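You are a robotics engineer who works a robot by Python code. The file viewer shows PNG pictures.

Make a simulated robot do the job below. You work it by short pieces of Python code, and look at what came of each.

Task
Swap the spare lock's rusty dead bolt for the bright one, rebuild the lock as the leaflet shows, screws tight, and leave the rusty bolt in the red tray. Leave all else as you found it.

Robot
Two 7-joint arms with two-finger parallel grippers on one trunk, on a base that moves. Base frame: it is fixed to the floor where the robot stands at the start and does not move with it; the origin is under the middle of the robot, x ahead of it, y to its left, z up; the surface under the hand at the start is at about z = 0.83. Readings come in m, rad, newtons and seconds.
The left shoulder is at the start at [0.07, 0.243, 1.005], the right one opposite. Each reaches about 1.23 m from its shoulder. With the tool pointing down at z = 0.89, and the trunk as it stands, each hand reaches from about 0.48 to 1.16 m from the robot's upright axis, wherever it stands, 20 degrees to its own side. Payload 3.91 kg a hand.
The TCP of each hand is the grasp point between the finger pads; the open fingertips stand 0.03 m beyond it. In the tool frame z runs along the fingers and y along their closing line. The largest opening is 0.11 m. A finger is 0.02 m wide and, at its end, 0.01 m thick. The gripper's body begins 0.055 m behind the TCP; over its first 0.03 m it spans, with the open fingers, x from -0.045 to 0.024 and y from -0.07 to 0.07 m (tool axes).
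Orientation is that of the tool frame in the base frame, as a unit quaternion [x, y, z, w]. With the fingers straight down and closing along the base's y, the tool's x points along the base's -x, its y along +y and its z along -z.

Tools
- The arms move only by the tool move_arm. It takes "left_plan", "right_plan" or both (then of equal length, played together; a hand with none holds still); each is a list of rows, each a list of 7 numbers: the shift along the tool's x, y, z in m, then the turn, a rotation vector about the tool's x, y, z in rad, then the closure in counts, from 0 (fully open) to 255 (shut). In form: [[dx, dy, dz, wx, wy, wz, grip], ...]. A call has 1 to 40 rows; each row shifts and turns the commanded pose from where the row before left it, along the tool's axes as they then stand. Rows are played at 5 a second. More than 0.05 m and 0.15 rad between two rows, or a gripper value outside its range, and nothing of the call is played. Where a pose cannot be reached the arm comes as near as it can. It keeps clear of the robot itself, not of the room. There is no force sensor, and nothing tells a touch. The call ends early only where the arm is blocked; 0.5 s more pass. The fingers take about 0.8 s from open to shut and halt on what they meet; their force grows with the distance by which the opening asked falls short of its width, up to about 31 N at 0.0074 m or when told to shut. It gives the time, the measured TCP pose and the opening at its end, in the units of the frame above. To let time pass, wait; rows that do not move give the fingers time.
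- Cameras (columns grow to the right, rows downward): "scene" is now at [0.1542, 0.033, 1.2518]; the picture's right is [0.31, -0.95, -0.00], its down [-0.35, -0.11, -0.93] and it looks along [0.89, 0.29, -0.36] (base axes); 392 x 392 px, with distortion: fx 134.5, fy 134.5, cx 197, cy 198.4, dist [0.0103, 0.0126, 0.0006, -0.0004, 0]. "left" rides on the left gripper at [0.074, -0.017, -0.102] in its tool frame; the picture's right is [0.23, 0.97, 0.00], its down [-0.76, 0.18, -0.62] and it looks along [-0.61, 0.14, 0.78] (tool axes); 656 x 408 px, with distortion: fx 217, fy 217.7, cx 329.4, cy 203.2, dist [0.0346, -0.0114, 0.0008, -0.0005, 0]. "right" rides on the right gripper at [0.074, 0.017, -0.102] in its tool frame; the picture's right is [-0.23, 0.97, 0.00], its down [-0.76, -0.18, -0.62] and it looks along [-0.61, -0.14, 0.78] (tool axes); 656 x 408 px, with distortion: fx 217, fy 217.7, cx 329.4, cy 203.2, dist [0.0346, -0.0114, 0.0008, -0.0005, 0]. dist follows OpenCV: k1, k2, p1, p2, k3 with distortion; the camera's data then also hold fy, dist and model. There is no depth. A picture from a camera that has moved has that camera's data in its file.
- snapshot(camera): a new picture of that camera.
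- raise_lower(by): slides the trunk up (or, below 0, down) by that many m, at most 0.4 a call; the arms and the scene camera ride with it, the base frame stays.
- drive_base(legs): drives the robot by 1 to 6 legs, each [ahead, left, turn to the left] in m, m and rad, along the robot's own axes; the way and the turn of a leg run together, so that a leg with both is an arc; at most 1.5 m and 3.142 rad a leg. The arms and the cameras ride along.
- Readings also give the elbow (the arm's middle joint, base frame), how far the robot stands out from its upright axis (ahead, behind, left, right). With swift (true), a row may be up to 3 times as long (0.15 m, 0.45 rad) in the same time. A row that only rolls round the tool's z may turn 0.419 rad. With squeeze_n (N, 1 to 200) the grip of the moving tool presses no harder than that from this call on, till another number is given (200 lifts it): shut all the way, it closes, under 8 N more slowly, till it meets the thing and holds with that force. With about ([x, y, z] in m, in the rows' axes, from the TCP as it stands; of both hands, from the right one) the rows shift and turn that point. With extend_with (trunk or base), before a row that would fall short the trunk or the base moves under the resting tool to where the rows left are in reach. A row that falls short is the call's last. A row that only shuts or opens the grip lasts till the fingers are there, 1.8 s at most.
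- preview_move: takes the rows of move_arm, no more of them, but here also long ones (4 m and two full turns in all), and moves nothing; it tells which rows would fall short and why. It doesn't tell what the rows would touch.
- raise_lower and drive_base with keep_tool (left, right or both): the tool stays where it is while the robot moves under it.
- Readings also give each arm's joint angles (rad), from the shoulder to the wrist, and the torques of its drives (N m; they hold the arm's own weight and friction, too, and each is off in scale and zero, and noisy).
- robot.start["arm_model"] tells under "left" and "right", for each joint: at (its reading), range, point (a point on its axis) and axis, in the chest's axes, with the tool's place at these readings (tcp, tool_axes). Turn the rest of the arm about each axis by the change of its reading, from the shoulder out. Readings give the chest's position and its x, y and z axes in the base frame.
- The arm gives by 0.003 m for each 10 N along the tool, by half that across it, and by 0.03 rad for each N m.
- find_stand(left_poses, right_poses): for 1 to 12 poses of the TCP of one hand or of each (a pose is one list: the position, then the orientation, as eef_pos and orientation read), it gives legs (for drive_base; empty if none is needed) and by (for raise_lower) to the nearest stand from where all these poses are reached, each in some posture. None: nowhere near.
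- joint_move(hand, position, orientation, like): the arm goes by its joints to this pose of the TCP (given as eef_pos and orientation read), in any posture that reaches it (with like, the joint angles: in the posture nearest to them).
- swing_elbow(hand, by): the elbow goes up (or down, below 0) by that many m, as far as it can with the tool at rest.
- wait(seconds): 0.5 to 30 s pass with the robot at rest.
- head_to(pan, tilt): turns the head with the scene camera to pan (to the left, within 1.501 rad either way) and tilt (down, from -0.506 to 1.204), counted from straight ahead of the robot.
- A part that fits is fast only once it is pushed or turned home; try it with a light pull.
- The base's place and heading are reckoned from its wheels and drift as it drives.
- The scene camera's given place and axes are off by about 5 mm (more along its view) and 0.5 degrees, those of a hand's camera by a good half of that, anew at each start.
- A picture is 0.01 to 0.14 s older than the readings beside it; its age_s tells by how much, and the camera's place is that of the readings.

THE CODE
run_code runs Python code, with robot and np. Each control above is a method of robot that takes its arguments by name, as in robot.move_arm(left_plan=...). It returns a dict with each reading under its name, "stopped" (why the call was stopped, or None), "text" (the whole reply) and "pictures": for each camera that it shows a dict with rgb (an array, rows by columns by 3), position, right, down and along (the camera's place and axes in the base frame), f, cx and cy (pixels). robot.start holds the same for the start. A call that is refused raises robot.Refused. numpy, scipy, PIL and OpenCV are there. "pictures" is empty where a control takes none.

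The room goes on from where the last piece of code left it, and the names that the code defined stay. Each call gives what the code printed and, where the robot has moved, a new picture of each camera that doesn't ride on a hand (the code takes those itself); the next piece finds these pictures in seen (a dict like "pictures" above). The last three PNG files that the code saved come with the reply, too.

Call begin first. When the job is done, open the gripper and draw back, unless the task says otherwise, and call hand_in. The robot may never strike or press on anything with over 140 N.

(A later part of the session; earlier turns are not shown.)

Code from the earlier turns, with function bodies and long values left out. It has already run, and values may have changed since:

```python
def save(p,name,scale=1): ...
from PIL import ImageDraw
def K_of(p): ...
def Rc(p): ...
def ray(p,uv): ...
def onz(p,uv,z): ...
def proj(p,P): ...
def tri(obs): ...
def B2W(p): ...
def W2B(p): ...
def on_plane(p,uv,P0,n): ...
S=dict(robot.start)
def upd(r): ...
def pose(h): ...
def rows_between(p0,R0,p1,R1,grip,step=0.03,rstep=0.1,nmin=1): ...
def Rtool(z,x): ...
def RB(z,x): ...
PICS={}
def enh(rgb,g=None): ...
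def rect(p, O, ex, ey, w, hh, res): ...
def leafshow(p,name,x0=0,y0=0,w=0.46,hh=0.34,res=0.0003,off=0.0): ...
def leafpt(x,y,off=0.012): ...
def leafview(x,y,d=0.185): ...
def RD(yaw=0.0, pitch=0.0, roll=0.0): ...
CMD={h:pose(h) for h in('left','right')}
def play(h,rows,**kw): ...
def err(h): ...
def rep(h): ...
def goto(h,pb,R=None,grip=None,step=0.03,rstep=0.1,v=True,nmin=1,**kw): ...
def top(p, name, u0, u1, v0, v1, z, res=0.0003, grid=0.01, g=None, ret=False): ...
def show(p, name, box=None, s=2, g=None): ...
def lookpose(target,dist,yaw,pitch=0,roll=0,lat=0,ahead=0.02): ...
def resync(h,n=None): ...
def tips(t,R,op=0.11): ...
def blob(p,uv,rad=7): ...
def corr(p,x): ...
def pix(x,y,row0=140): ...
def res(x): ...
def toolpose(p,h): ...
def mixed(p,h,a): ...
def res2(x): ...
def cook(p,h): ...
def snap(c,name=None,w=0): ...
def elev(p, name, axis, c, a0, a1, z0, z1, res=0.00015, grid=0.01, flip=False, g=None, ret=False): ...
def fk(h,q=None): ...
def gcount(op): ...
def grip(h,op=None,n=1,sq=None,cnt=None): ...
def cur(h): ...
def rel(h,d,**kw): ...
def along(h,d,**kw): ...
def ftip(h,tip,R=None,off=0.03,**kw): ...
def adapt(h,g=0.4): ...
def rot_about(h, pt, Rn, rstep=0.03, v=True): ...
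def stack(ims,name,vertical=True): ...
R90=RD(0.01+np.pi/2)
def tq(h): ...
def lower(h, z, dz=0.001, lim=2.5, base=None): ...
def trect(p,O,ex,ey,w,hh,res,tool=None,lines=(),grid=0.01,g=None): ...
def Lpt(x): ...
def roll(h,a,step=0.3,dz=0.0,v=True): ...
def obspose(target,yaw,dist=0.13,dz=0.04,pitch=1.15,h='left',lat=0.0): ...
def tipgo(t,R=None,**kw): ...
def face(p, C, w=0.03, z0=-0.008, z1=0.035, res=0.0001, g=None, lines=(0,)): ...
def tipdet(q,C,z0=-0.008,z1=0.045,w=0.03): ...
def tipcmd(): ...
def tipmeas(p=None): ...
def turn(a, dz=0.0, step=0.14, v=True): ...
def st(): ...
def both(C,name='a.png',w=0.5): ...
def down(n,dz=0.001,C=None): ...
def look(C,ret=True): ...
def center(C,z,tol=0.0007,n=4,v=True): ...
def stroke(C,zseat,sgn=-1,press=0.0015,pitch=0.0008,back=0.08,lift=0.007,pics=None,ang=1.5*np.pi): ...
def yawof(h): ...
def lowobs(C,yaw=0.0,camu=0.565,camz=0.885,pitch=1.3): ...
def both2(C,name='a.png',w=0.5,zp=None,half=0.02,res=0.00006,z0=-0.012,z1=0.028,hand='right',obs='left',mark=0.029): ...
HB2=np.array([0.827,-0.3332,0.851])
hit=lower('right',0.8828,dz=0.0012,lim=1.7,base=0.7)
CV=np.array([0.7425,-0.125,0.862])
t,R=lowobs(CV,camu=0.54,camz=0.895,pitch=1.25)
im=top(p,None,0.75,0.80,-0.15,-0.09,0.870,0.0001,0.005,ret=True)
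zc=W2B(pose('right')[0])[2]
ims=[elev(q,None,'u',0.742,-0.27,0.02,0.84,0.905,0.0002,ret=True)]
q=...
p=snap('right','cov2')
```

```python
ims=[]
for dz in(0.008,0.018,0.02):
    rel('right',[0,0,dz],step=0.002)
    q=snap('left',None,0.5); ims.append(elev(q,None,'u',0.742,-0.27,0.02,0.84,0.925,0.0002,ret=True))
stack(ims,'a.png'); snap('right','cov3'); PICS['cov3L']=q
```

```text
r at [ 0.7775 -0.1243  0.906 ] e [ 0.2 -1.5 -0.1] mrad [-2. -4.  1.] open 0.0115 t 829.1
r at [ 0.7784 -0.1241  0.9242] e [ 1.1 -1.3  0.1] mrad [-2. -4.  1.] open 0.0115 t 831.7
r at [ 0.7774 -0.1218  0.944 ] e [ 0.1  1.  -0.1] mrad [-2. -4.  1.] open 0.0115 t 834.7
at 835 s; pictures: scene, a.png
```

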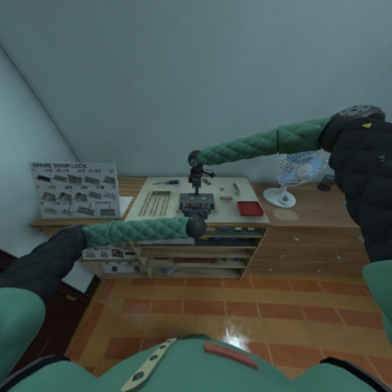

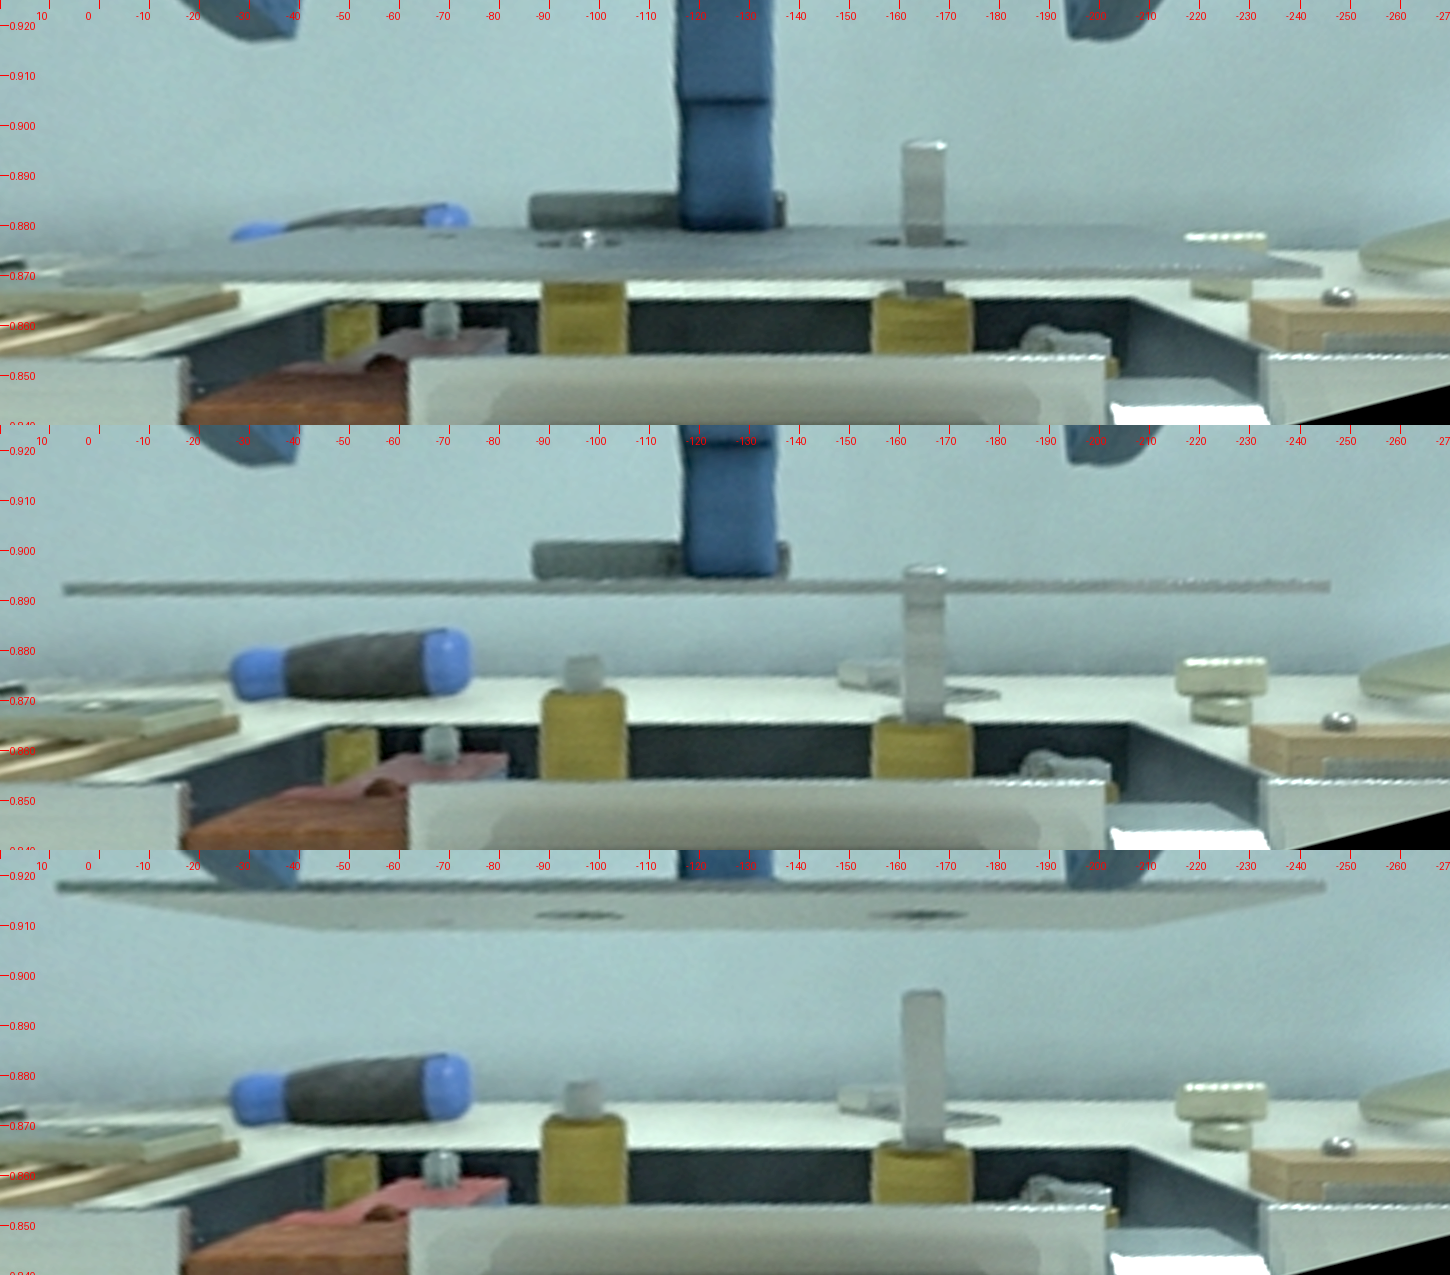

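```python
goto('right',[0.935,-0.123,0.946],step=0.015); adapt('right')
goto('right',[0.935,-0.123,0.877],step=0.008)
lower('right',0.866,lim=1.6,base=0.0)
zc=W2B(pose('right')[0])[2]; goto('right',[0.935,-0.123,zc-0.0003]); COVER_REST=(cur('right'),CMD['right'][1])
grip('right',0.026)
rel('right',[0,0,0.08],step=0.012); snap('right','cover_rest',0.5)
goto('right',[0.80,-0.36,1.08],RD(0.3),grip=0)
goto('left',[0.66,-0.10,1.02],RD(0,0.6))
goto('left',[0.765,-0.11,0.96],RD(0.01,0)); adapt('left')
p=snap('left','open0',0.5); top(p,'a.png',0.68,0.80,-0.25,0.0,0.852,0.00016,g=0.6); show(p,'b.png',(130,200,500,408),4,g=0.6)
```

```text
r at [ 0.9343 -0.1199  0.9482] e [-0.7  3.1  2.2] mrad [-2. -4.  1.] open 0.0115 t 837.9
r at [ 0.9368 -0.1231  0.8771] e [ 1.8 -0.1  0.1] mrad [-1. -2.  1.] open 0.0115 t 840.2
  cmd 0.8760 meas 0.8760 [ 1.5 -0.5 -0. ] [-1. -2.  1.] [63.28 20.39  2.42  0.36]
  cmd 0.8750 meas 0.8740 [ 0.8 -1.1 -1. ] [-1. -2.  1.] [61.88 21.53  2.2   0.17]
  cmd 0.8740 meas 0.8741 [ 1.  -1.2  0.1] [-1. -2.  1.] [62.4  20.63  2.39 -0.15]
  cmd 0.8730 meas 0.8715 [ 0.6 -1.2 -1.5] [-1. -2.  1.] [61.7  21.69  1.62  0.15]
  cmd 0.8720 meas 0.8706 [-0.4 -1.2 -1.4] [-2. -1.  1.] [60.13 19.39  1.33  0.28]
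  cmd 0.8710 meas 0.8703 [-0.  -1.5 -0.7] [-2.  2.  1.] [59.27 17.25  1.24  0.12]
  cmd 0.8700 meas 0.8702 [-0.  -1.5  0.2] [-2.  2.  1.] [58.81 17.89  2.21  0.27]
  cmd 0.8690 meas 0.8702 [-0.  -1.5  1.2] [-2.  2.  1.] [56.09 18.58  1.72  0.18]
  cmd 0.8680 meas 0.8714 [ 1.  -0.6  3.4] [-2.  2.  1.] [50.07 16.02  1.43  0.27]
r at [ 0.9361 -0.1244  0.8706] e [ 1.1 -1.4 -0.5] mrad [-2. -1.  1.] open 0.0115 t 845.4
r at [ 0.9358 -0.1245  0.8706] e [ 0.8 -1.5 -0.5] mrad [-2.  2.  1.] open 0.0255 t 846.1
r at [ 0.934  -0.1235  0.9501] e [-1.  -0.5 -1. ] mrad [-2.  2.  1.] open 0.0255 t 848.1
r at [ 0.7992 -0.3606  1.0794] e [-0.8 -0.6 -0.6] mrad [ 4. -6.  4.] open 0.1098 t 852.4
l at [ 0.6596 -0.1002  1.0171] e [-0.4 -0.2 -2.9] mrad [ 1. -2. -3.] open 0.1098 t 854.3
l at [ 0.765  -0.1107  0.9603] e [-0.  -0.7  0.3] mrad [ 0. -0. -1.] open 0.1098 t 856.1
at 857 s; pictures: scene, a.png, b.png
```

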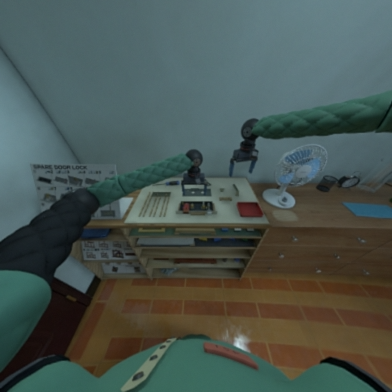

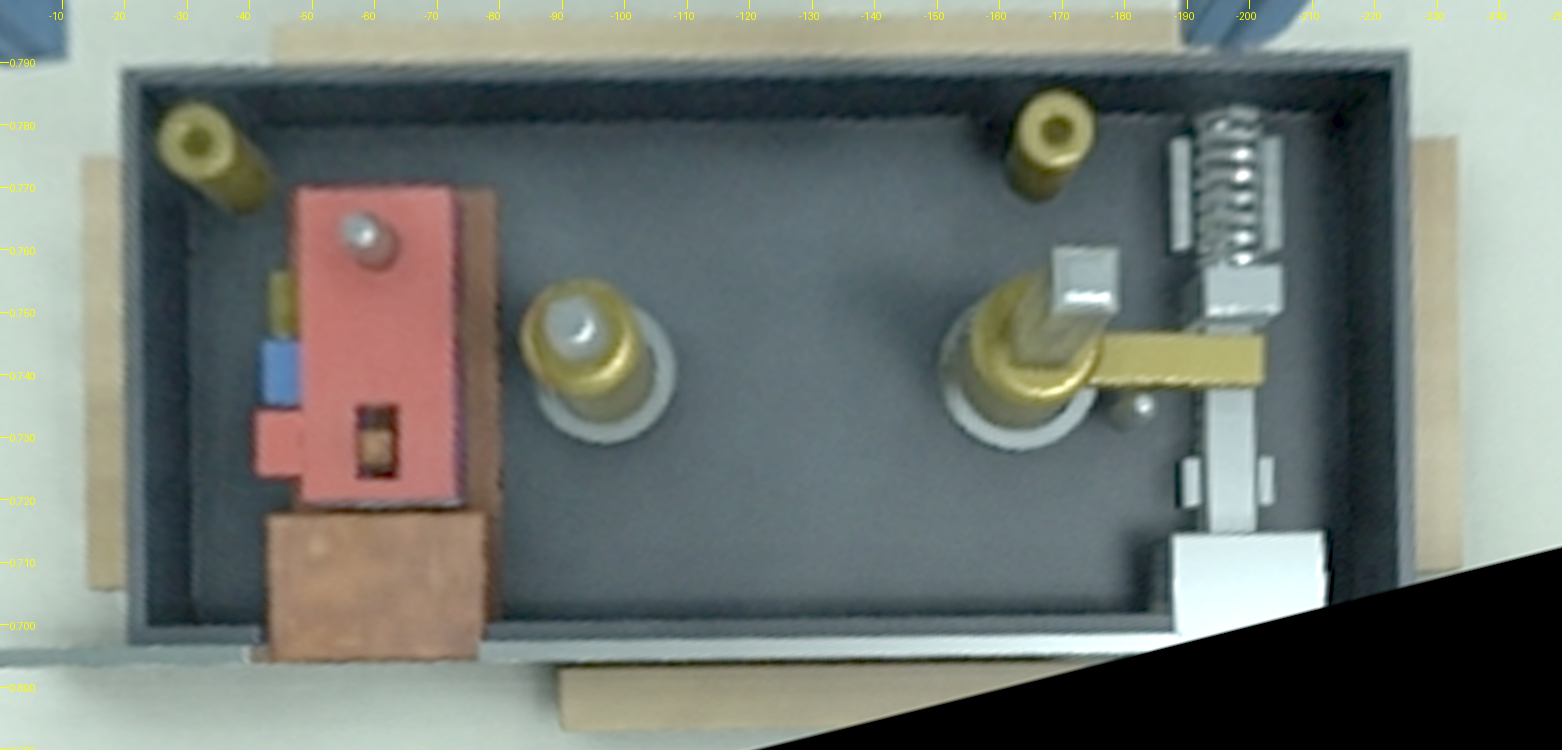

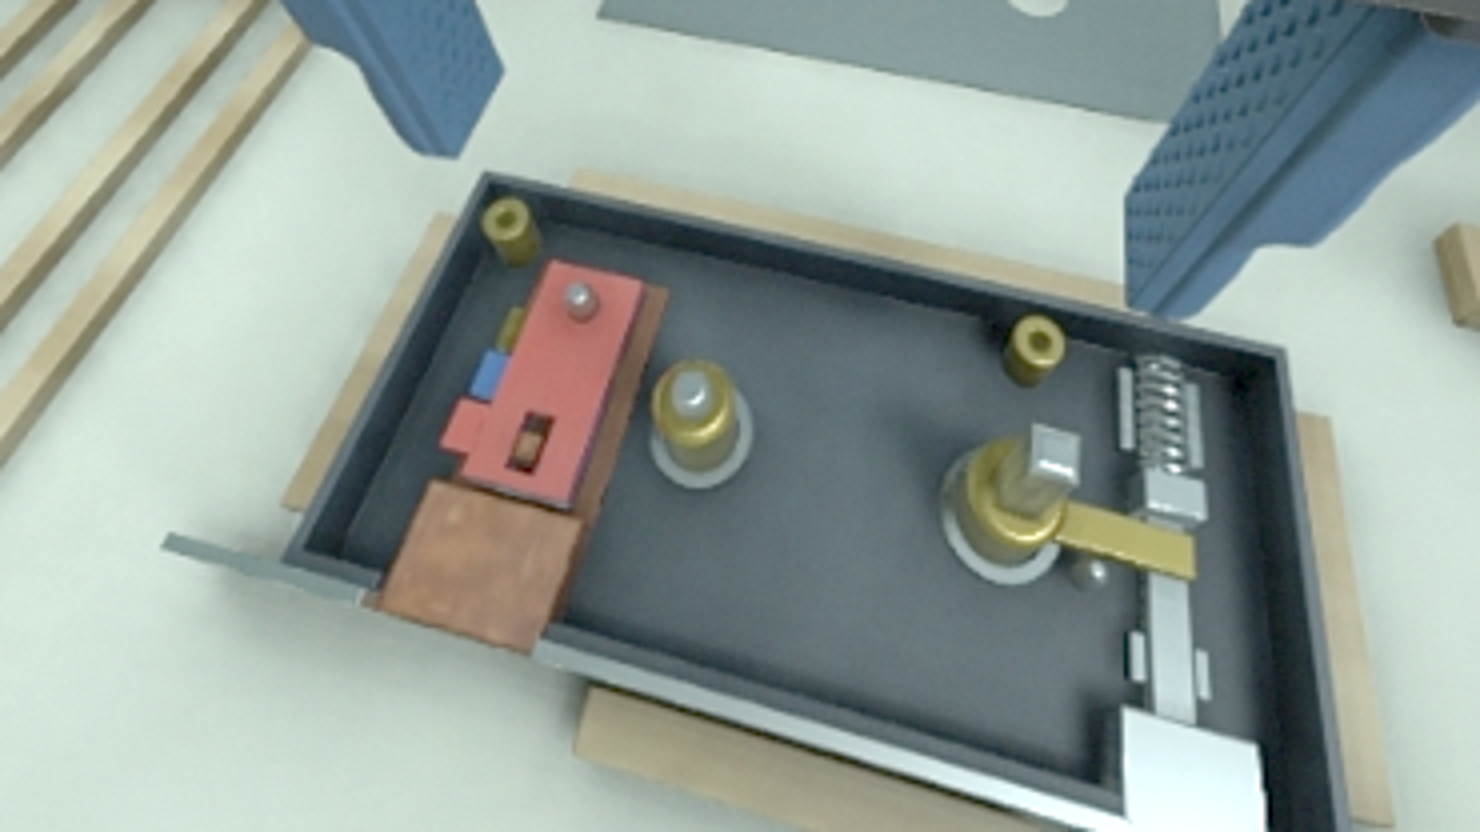

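```python
goto('left',[0.79,-0.04,0.935],RD(0.01,0)); p=snap('left','lv0',0.5); print(W2B(p['position']))
i1=top(p,None,0.69,0.795,-0.11,-0.015,0.854,0.00012,g=0.6,ret=True)
goto('left',[0.745,-0.06,0.96],RD(-0.8,0.3))
goto('left',[0.755,-0.058,0.925],RD(-1.56,0.55)); p=snap('left','lv1',0.5); print(W2B(p['position']))
i2=top(p,None,0.69,0.795,-0.11,-0.015,0.854,0.00012,g=0.6,ret=True)
stack([i1,i2],'a.png',False)
elev(p,'b.png','v',-0.042,0.69,0.795,0.83,0.89,0.00008,0.005,g=0.6)
```

```text
l at [ 0.7896 -0.039   0.9368] e [-0.4  1.   1.8] mrad [-3. -4. -3.] open 0.1098 t 857.7
[ 0.7184 -0.0556  1.0391]
l at [ 0.7446 -0.0594  0.9595] e [-0.4  0.6 -0.5] mrad [ 3. -4. -4.] open 0.1098 t 860.4
l at [ 0.7547 -0.0592  0.9244] e [-0.3 -1.2 -0.6] mrad [ 3. -2.  2.] open 0.1098 t 862.3
[0.7366 0.0544 0.9754]
at 863 s; pictures: scene, a.png, b.png
```

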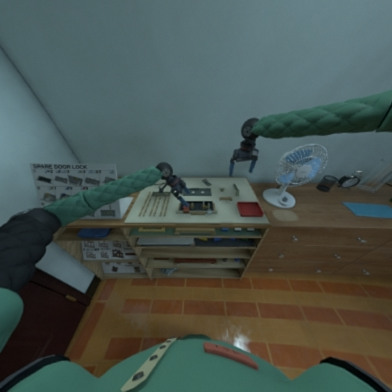

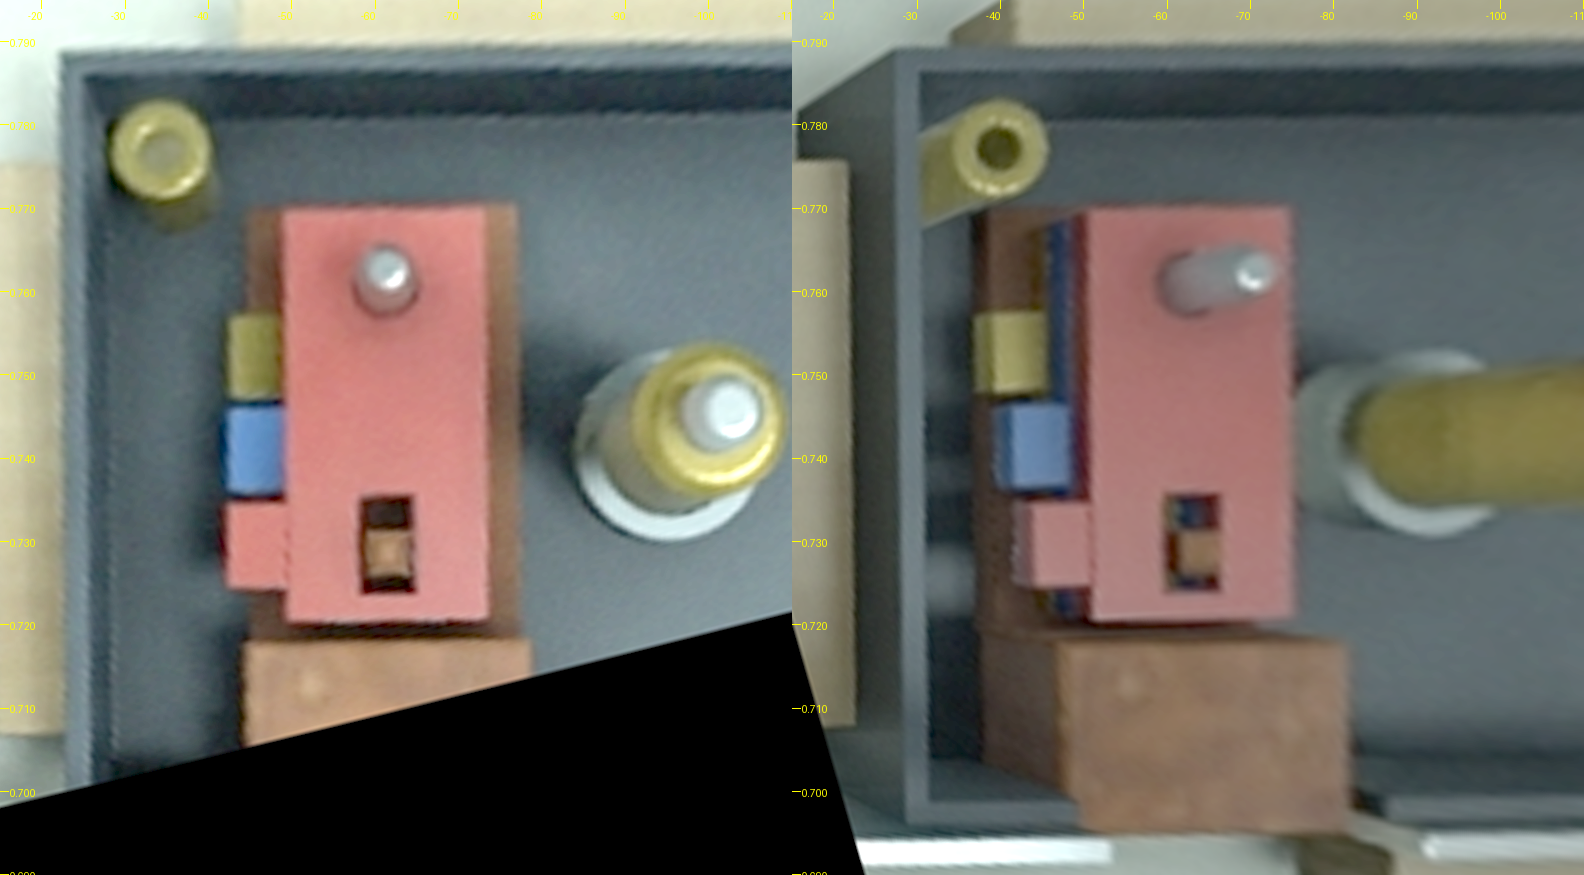

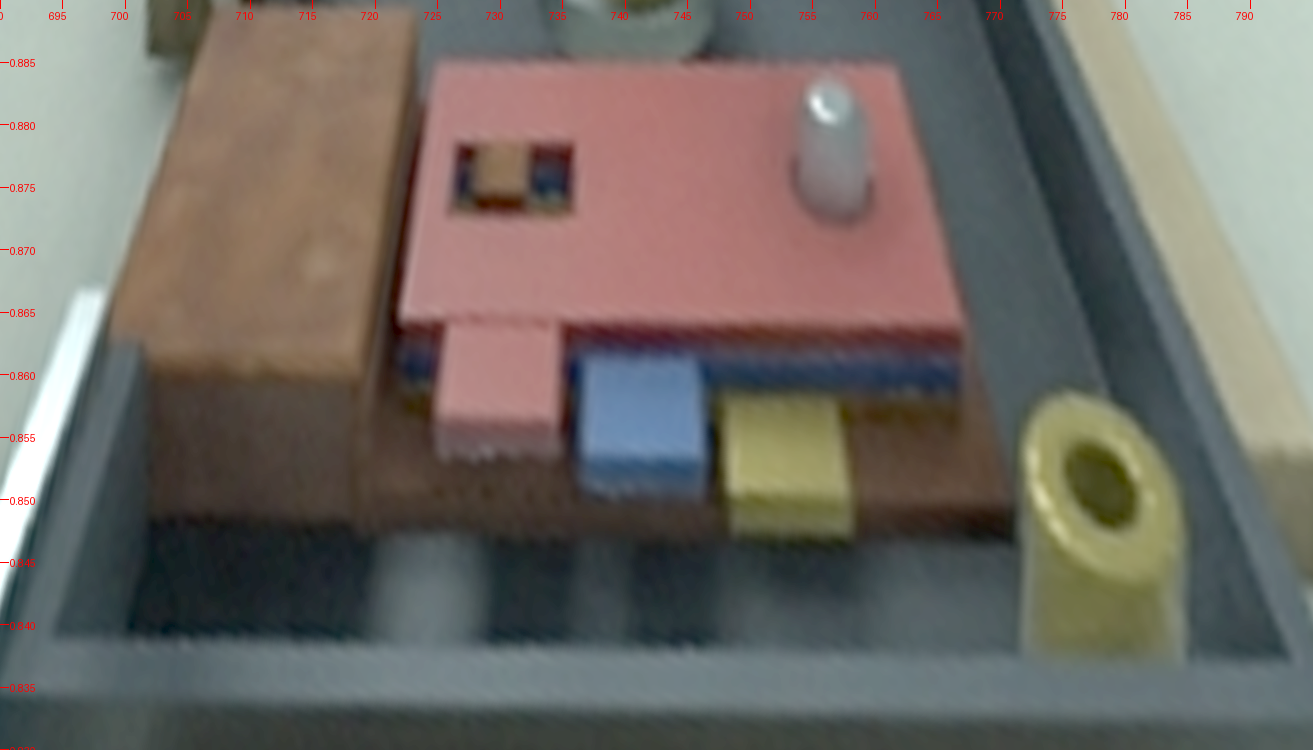

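```python
RL0=RD(0.008)
goto('left',[0.75,-0.06,0.97],RD(-0.8,0.3))
goto('left',[0.750,-0.0614,0.94],RL0,grip=gcount(0.0285)); adapt('left')
goto('left',[0.750,-0.0614,0.915],step=0.008); adapt('left')
def lev(h,zp,name='a.png',C=(0.742,-0.06),op=None,hu=0.05,hv=0.045,res=0.0001,w=0.5,key='lv',off=0.029,ret=False):
    p=snap(h,key,w); u0,u1,v0,v1=C[0]-hu,C[0]+hu,C[1]-hv,C[1]+hv
    im=top(p,None,u0,u1,v0,v1,zp,res,0.005,g=0.6,ret=True); d=ImageDraw.Draw(im); tp,tR=p['tool']; op=op or S[h+'_opening']
    for s in(-1,1):
        P=[W2B(tp+tR.apply([a,s*(op/2+b),off])) for a,b in((-.01,0),(.01,0),(.01,.01),(-.01,.01),(-.01,0))]
        d.line([((v1-x[1])/res,(u1-x[0])/res) for x in P],fill=(0,255,0))
    print('fingertip centre',W2B(tp+tR.apply([0,0,off])),'yaw',np.arctan2(*(-W2B(tR.apply([1,0,0]))[[1,0]])))
    if name: im.save(name)
    if ret: return im
lev('left',0.856)
```

```text
l at [ 0.7499 -0.0629  0.9694] e [-0.1 -2.9 -0.6] mrad [-3. -5.  4.] open 0.1098 t 864.9
l at [ 0.7503 -0.063   0.9397] e [ 0.3 -1.6 -0.3] mrad [ 2. -2.  1.] open 0.0283 t 867.1
l at [ 0.7491 -0.0621  0.9152] e [-0.9 -0.7  0.2] mrad [-1. -1. -1.] open 0.0283 t 868.3
fingertip centre [ 0.7493 -0.0619  0.8862] yaw 0.008864100716234778
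at 869 s; pictures: scene, a.png
```

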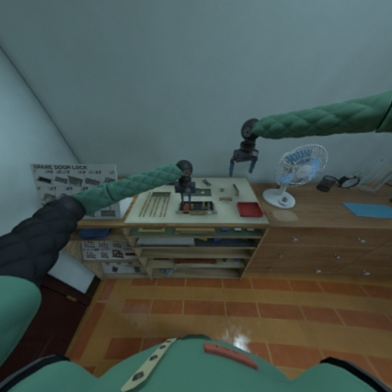

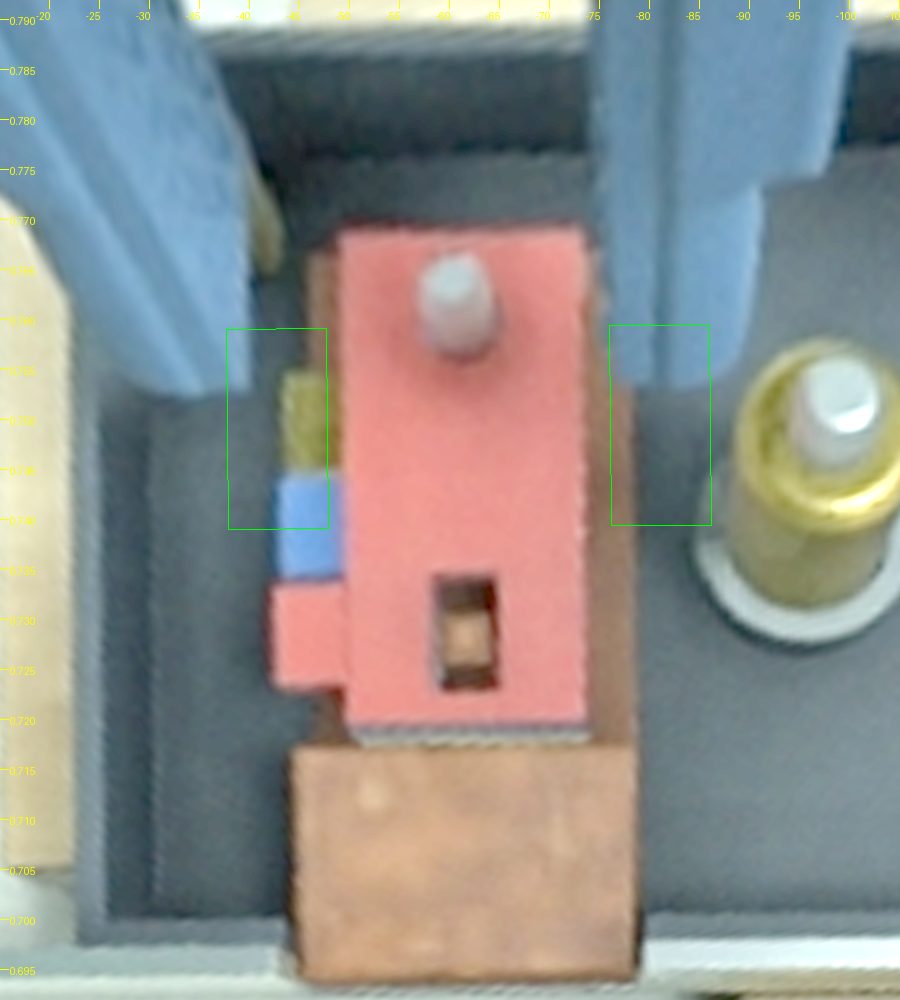

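```python
grip('left',0.016)
goto('left',[0.7565,-0.0612,0.892],step=0.005)
lower('left',0.880,lim=1.8,base=0.0)
lev('left',0.856)
```

```text
l at [ 0.7502 -0.0623  0.9139] e [ 0.6 -0.7 -1.2] mrad [-1. -1. -1.] open 0.0161 t 869.4
l at [ 0.7579 -0.0606  0.8925] e [1.4 0.6 0.5] mrad [-0.  1. -1.] open 0.0161 t 870.7
  cmd 0.8910 meas 0.8909 [-0.1 -1.9 -0.1] [-1. -1. -1.] [47.96 17.75  4.98 -0.14]
  cmd 0.8900 meas 0.8899 [ 1.4 -0.6 -0.1] [-0.  1.  1.] [47.25 17.44  4.99 -0.08]
  cmd 0.8890 meas 0.8885 [ 0.4  0.7 -0.5] [ 1. -1. -1.] [47.74 17.73  5.21  0.01]
  cmd 0.8880 meas 0.8885 [ 0.7 -0.5  0.5] [ 1. -1. -1.] [47.68 18.06  5.05  0.  ]
  cmd 0.8870 meas 0.8866 [ 1.3 -0.4 -0.4] [ 1. -1. -1.] [47.16 17.46  5.1  -0.06]
  cmd 0.8860 meas 0.8835 [ 1.4 -0.  -2.5] [ 1. -1. -1.] [47.78 17.12  5.35 -0.05]
  cmd 0.8850 meas 0.8831 [ 1.4  0.1 -1.9] [ 1. -1. -1.] [47.68 17.77  5.28  0.02]
  cmd 0.8840 meas 0.8849 [2.4 2.3 0.9] [ 1. -1. -1.] [47.08 17.88  4.97 -0.1 ]
  cmd 0.8830 meas 0.8849 [2.4 2.3 1.9] [ 1. -1. -1.] [44.29 16.53  4.45 -0.05]
fingertip centre [ 0.7576 -0.0595  0.8557] yaw 0.00693663124024045
at 876 s; pictures: scene, a.png
```

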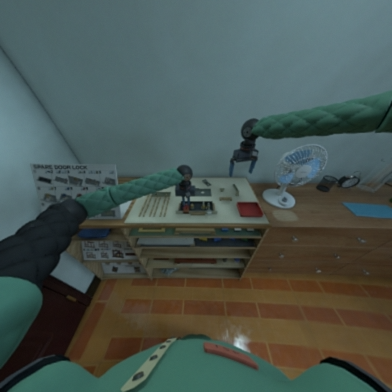

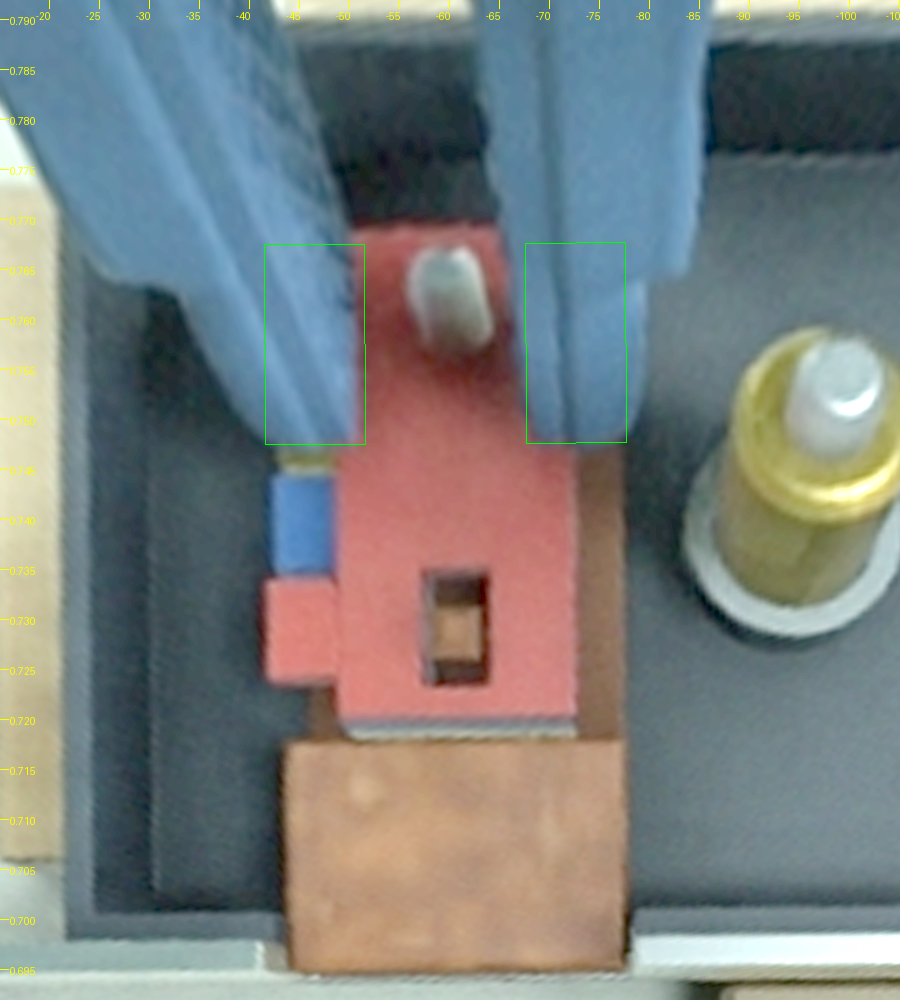

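```python
rel('left',[0,0,0.006])
PIN=np.array([0.7605,-0.0612,0.856])
t,R=obspose(PIN,np.pi/2+0.12,0.235,0.047,1.2,h='right',lat=0.017); print(t,tips(t,R)); OBSR=(t,R)
goto('right',t+[0,-0.08,0.10],RD(1.2,0.8))
goto('right',t+[0,-0.02,0.03],R); goto('right',t,R,step=0.01); adapt('right')
def side(name=None,key='sv',w=0.5,v=-0.075,u0=0.69,u1=0.80,z0=0.845,z1=0.90,res=0.0001):
    q=snap('right',key,w); return elev(q,name,'v',v,u0,u1,z0,z1,res,0.005,g=0.6,ret=True)
i1=side()
goto('left',[0.7565,-0.0612,0.8833],step=0.002); print(tq('left'))
i2=side(key='touch_red'); stack([i1,i2],'a.png'); show(PICS['touch_red'],'b.png')
```

```text
l at [ 0.7579 -0.0604  0.8884] e [ 1.4  0.8 -0.6] mrad [ 1. -1. -1.] open 0.0161 t 876.4
[ 0.7738 -0.1727  0.934 ] [[ 0.8346 -0.1336  0.9325]
 [ 0.7055 -0.1491  0.9325]
 [ 0.8354 -0.1408  0.9138]
 [ 0.7064 -0.1563  0.9138]]
r at [ 0.7728 -0.2536  1.0333] e [-1.  -0.9 -0.7] mrad [ 0. -2. -4.] open 0.1098 t 879.9
r at [ 0.7735 -0.1947  0.9641] e [-0.3 -2.   0.1] mrad [-0. -2. -3.] open 0.1098 t 881.8
r at [ 0.7751 -0.174   0.9322] e [ 1.2 -1.3 -1.8] mrad [ 0.  0. -1.] open 0.1098 t 883.0
l at [ 0.7579 -0.0598  0.8846] e [1.4 1.4 1.3] mrad [ 1. -1. -1.] open 0.0161 t 884.3
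[45.52  4.17 17.12  4.86 -0.41 -0.02 -0.15]
at 885 s; pictures: scene, a.png, b.png
```

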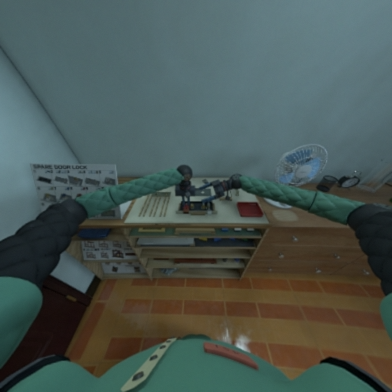

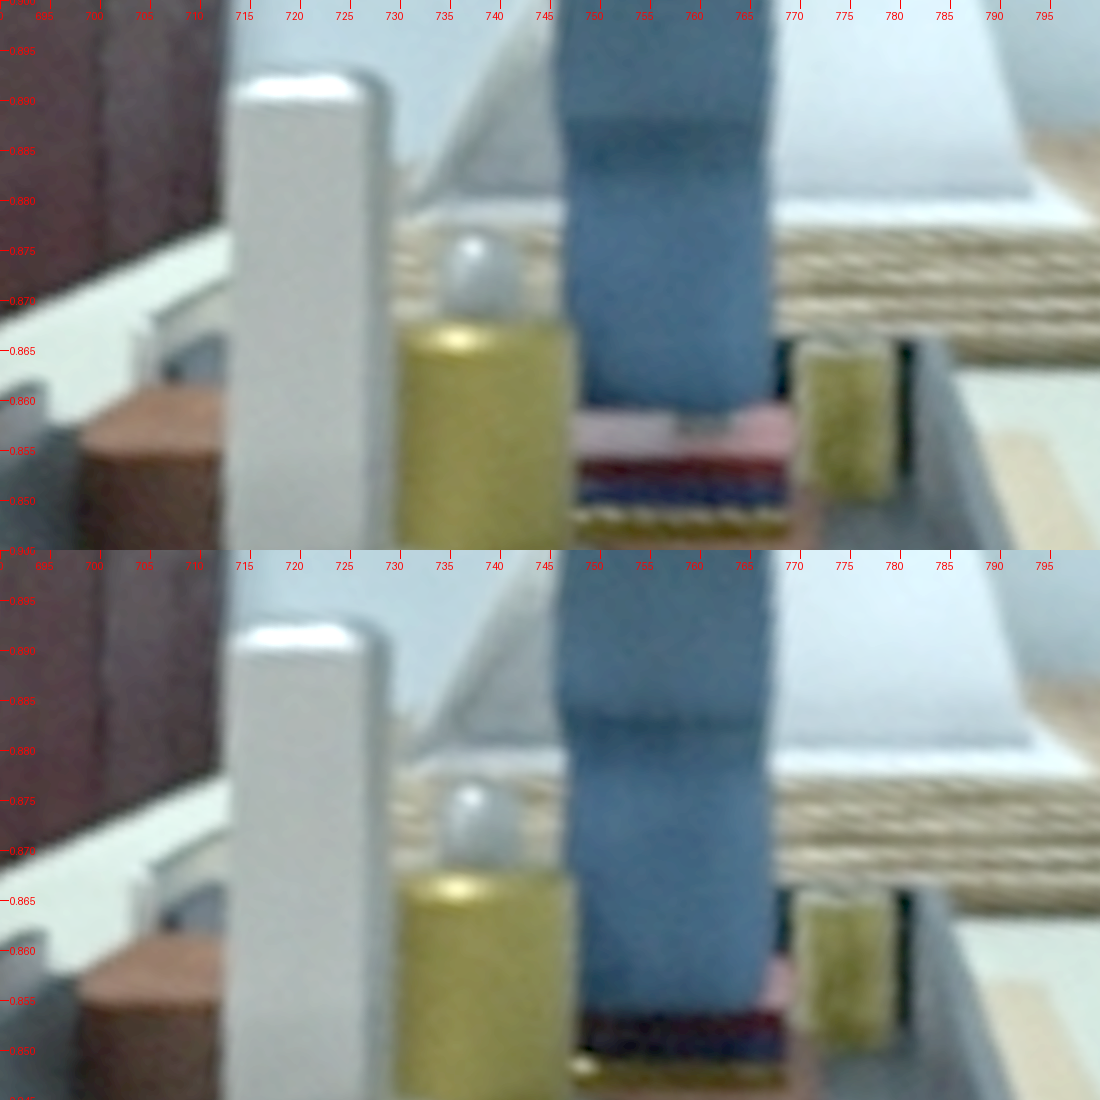

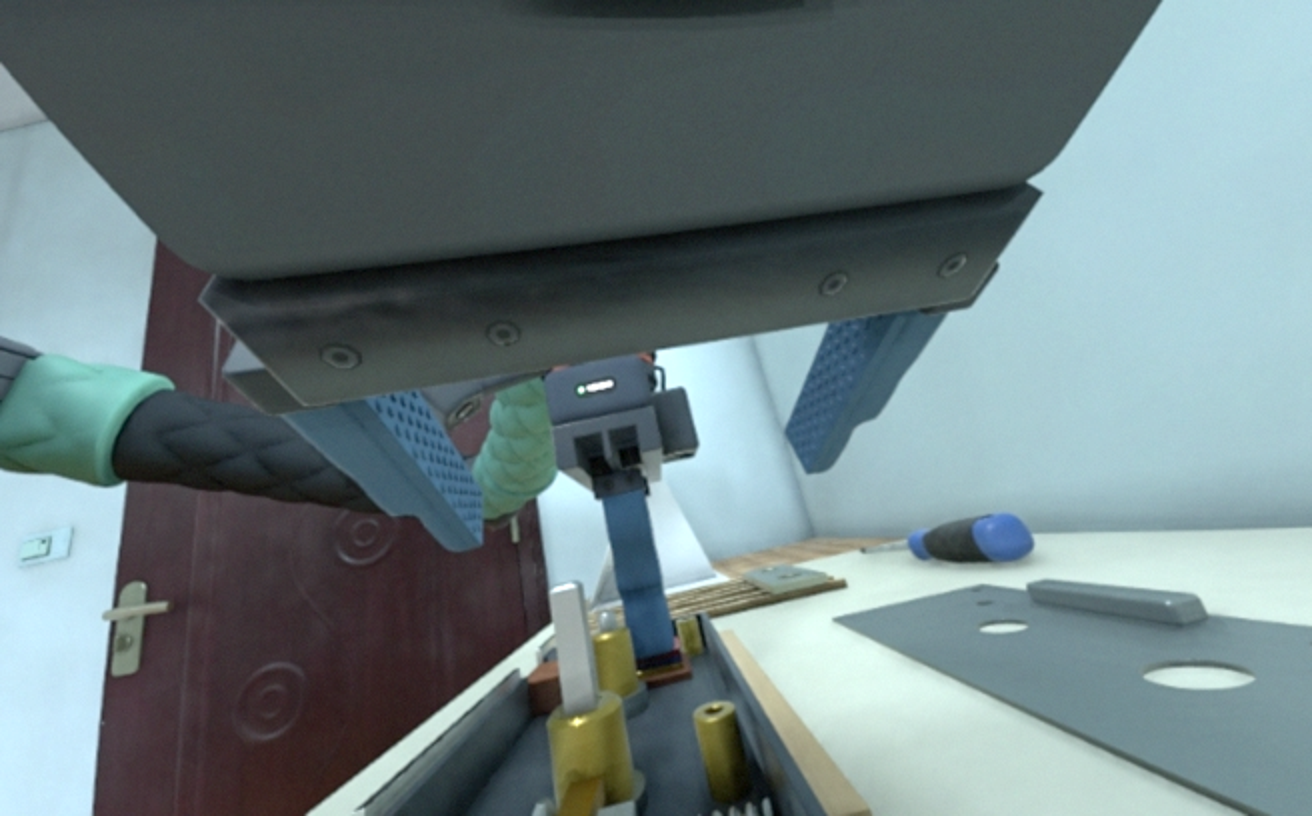

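```python
rel('left',[0,0,0.004])
grip('left',0.029)
goto('left',[0.7558,-0.0618,0.8865])
i1=lev('left',0.856,None,hu=0.035,hv=0.04,ret=True)
i1.save('a.png')
```

```text
l at [ 0.757  -0.0596  0.8871] e [ 0.5  1.6 -0.2] mrad [ 1. -1. -1.] open 0.0161 t 885.7
l at [ 0.7568 -0.0594  0.8874] e [0.3 1.8 0.1] mrad [ 4.  1. -1.] open 0.0293 t 886.2
l at [ 0.756  -0.0604  0.8865] e [0.2 1.4 0. ] mrad [ 4.  1. -1.] open 0.0293 t 886.7
fingertip centre [ 0.756  -0.0604  0.8576] yaw 0.006116829179164906
at 887 s; pictures: scene, a.png
```

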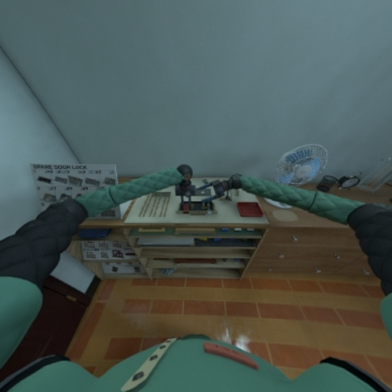

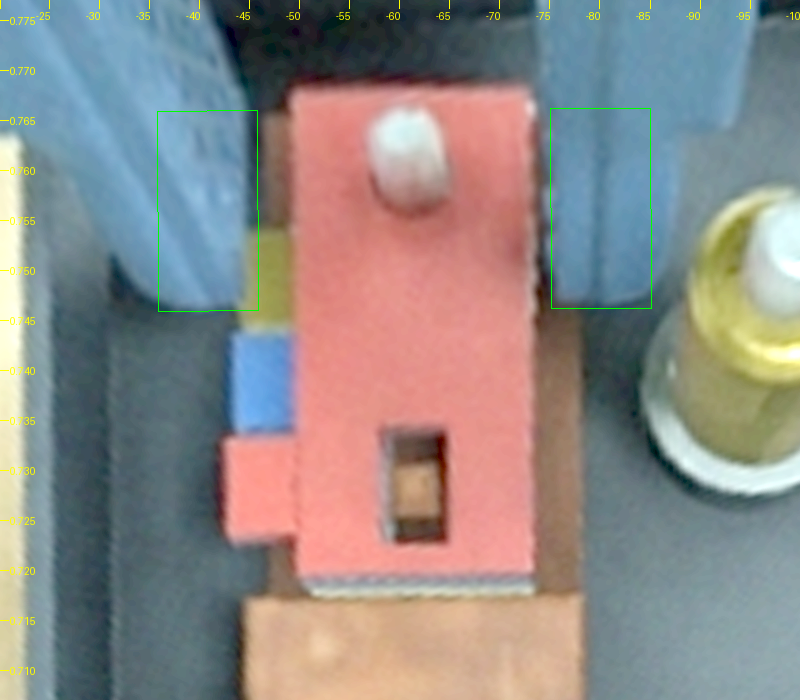

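```python
goto('left',[0.7558,-0.0630,0.8818],step=0.002)
i1=lev('left',0.856,None,hu=0.035,hv=0.04,ret=True); i2=side(u0=0.73,u1=0.79,z0=0.835,z1=0.905); stack([i1,i2.resize((i2.width,i1.height))],'a.png',False)
```

```text
l at [ 0.7549 -0.0623  0.8821] e [-0.9  0.7  0.3] mrad [ 4.  1. -1.] open 0.0293 t 888.2
fingertip centre [ 0.7551 -0.0619  0.8531] yaw 0.0077983870325199385
at 889 s; pictures: scene, a.png
```

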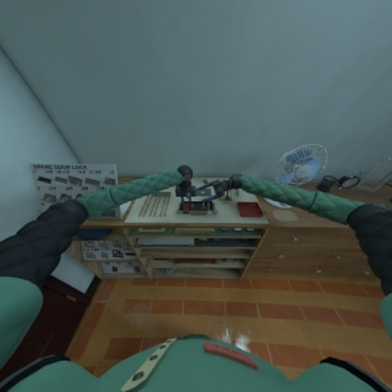

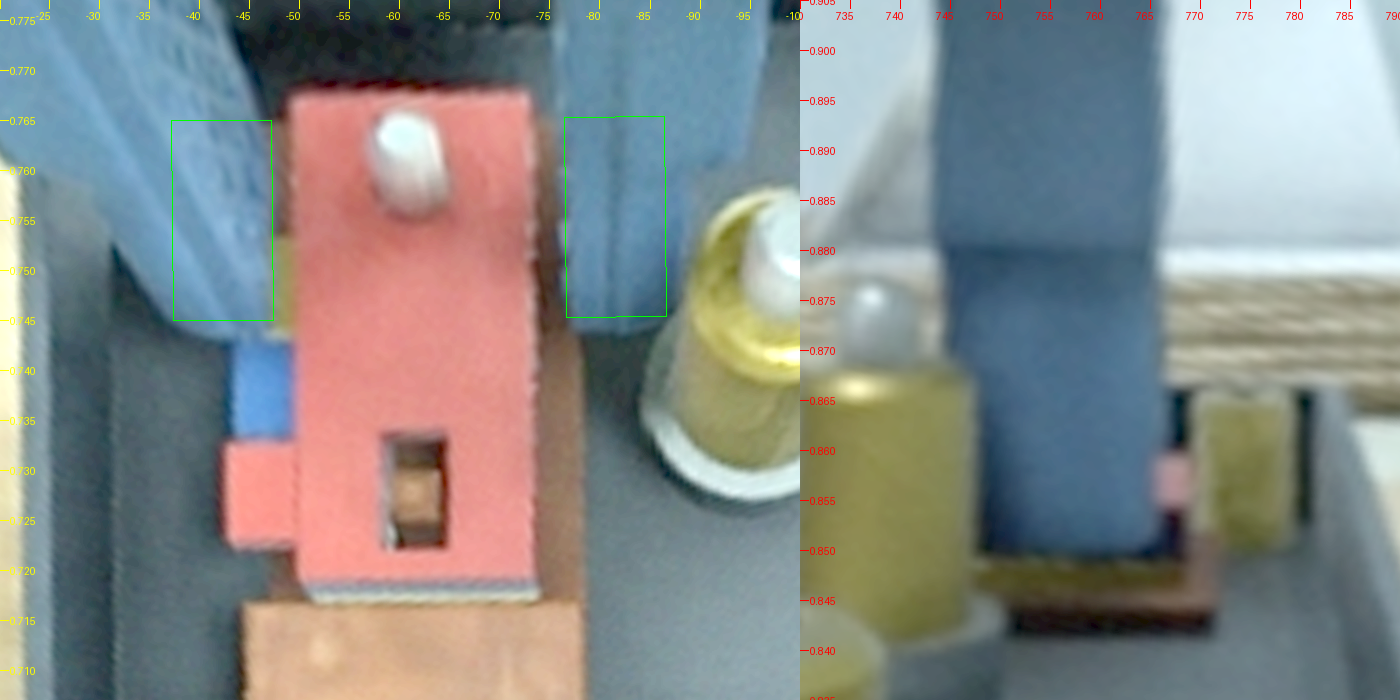

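```python
grip('left',cnt=255,sq=20)
LEV={}; LEV['red']=dict(seat=cur('left'),pic=snap('left',None,0.5),side=snap('right'))
rel('left',[0,0,0.004],step=0.001)
def levs(zp,name='a.png',C=(0.742,-0.06),z0=0.835):
    i1=lev('left',zp,None,C=C,hu=0.035,hv=0.04,ret=True); i2=side(u0=0.715,u1=0.79,z0=z0,z1=z0+0.07,w=0); stack([i1,i2.resize((i2.width,i1.height))],name,False)
levs(0.860)
```

```text
l at [ 0.7551 -0.0623  0.8823] e [-0.7  0.7  0.5] mrad [-6.  2. -1.] open 0.0236 t 890.0
l at [ 0.756  -0.0624  0.8859] e [0.2 0.6 0.1] mrad [-5. -4. -1.] open 0.0236 t 891.9
fingertip centre [ 0.7561 -0.062   0.8566] yaw 0.00804326086213136
at 893 s; pictures: scene, a.png
```

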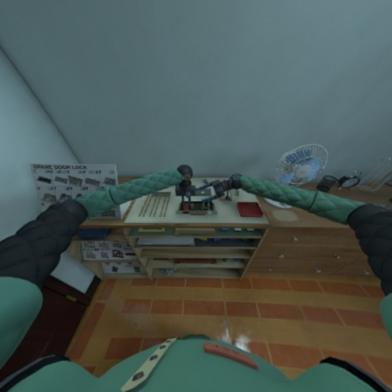

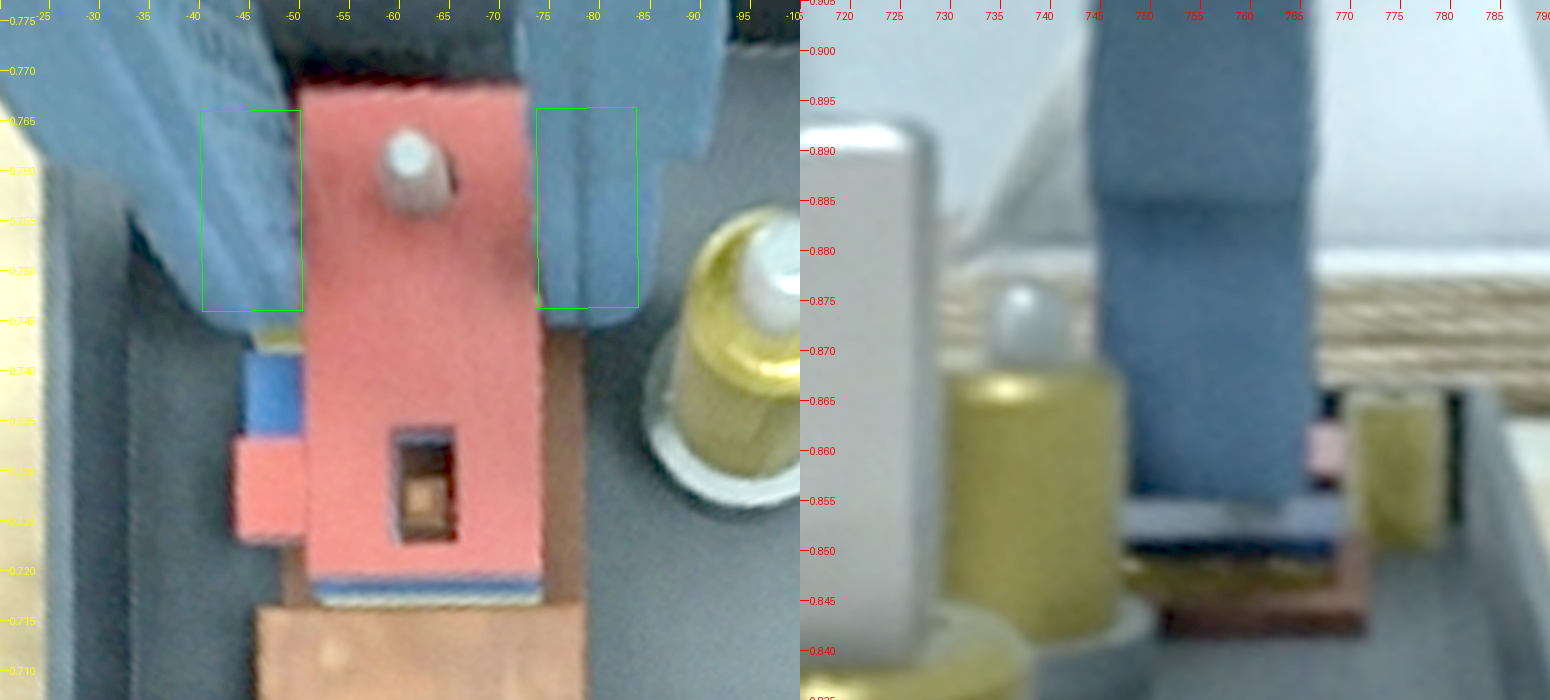

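```python
rel('left',[0,0,0.010],step=0.002); levs(0.870,'b.png'); LEV['red']['up']=(PICS['lv'],PICS['sv'],cur('left'))
rel('left',[0,0,0.05],step=0.01)
goto('left',[0.76,0.130,0.945],step=0.025); adapt('left'); print(fk('left')[3:6])
goto('left',[0.76,0.130,0.895],step=0.01)
lev('left',0.847,C=(0.745,0.13),hu=0.045,hv=0.045,res=0.00012)
```

```text
l at [ 0.7557 -0.064   0.8942] e [-0.1 -1.  -1.6] mrad [-1. -7.  1.] open 0.0236 t 893.9
fingertip centre [ 0.7561 -0.0635  0.8655] yaw 0.00832050397527681
l at [ 0.756  -0.0619  0.9451] e [ 0.2  1.1 -0.7] mrad [-1. -7.  1.] open 0.0236 t 895.8
l at [0.7595 0.1325 0.9431] e [-0.5  2.5 -1.9] mrad [-3. -6.  1.] open 0.0236 t 898.3
[[0.4213 0.5029 1.0844]
 [0.5464 0.3976 1.098 ]
 [0.749  0.129  1.1428]]
l at [0.76   0.1284 0.895 ] e [-0.  -1.6  0. ] mrad [-2. -4.  1.] open 0.0236 t 899.7
fingertip centre [0.7599 0.1289 0.866 ] yaw 0.00837167697721426
at 900 s; pictures: scene, b.png, a.png
```

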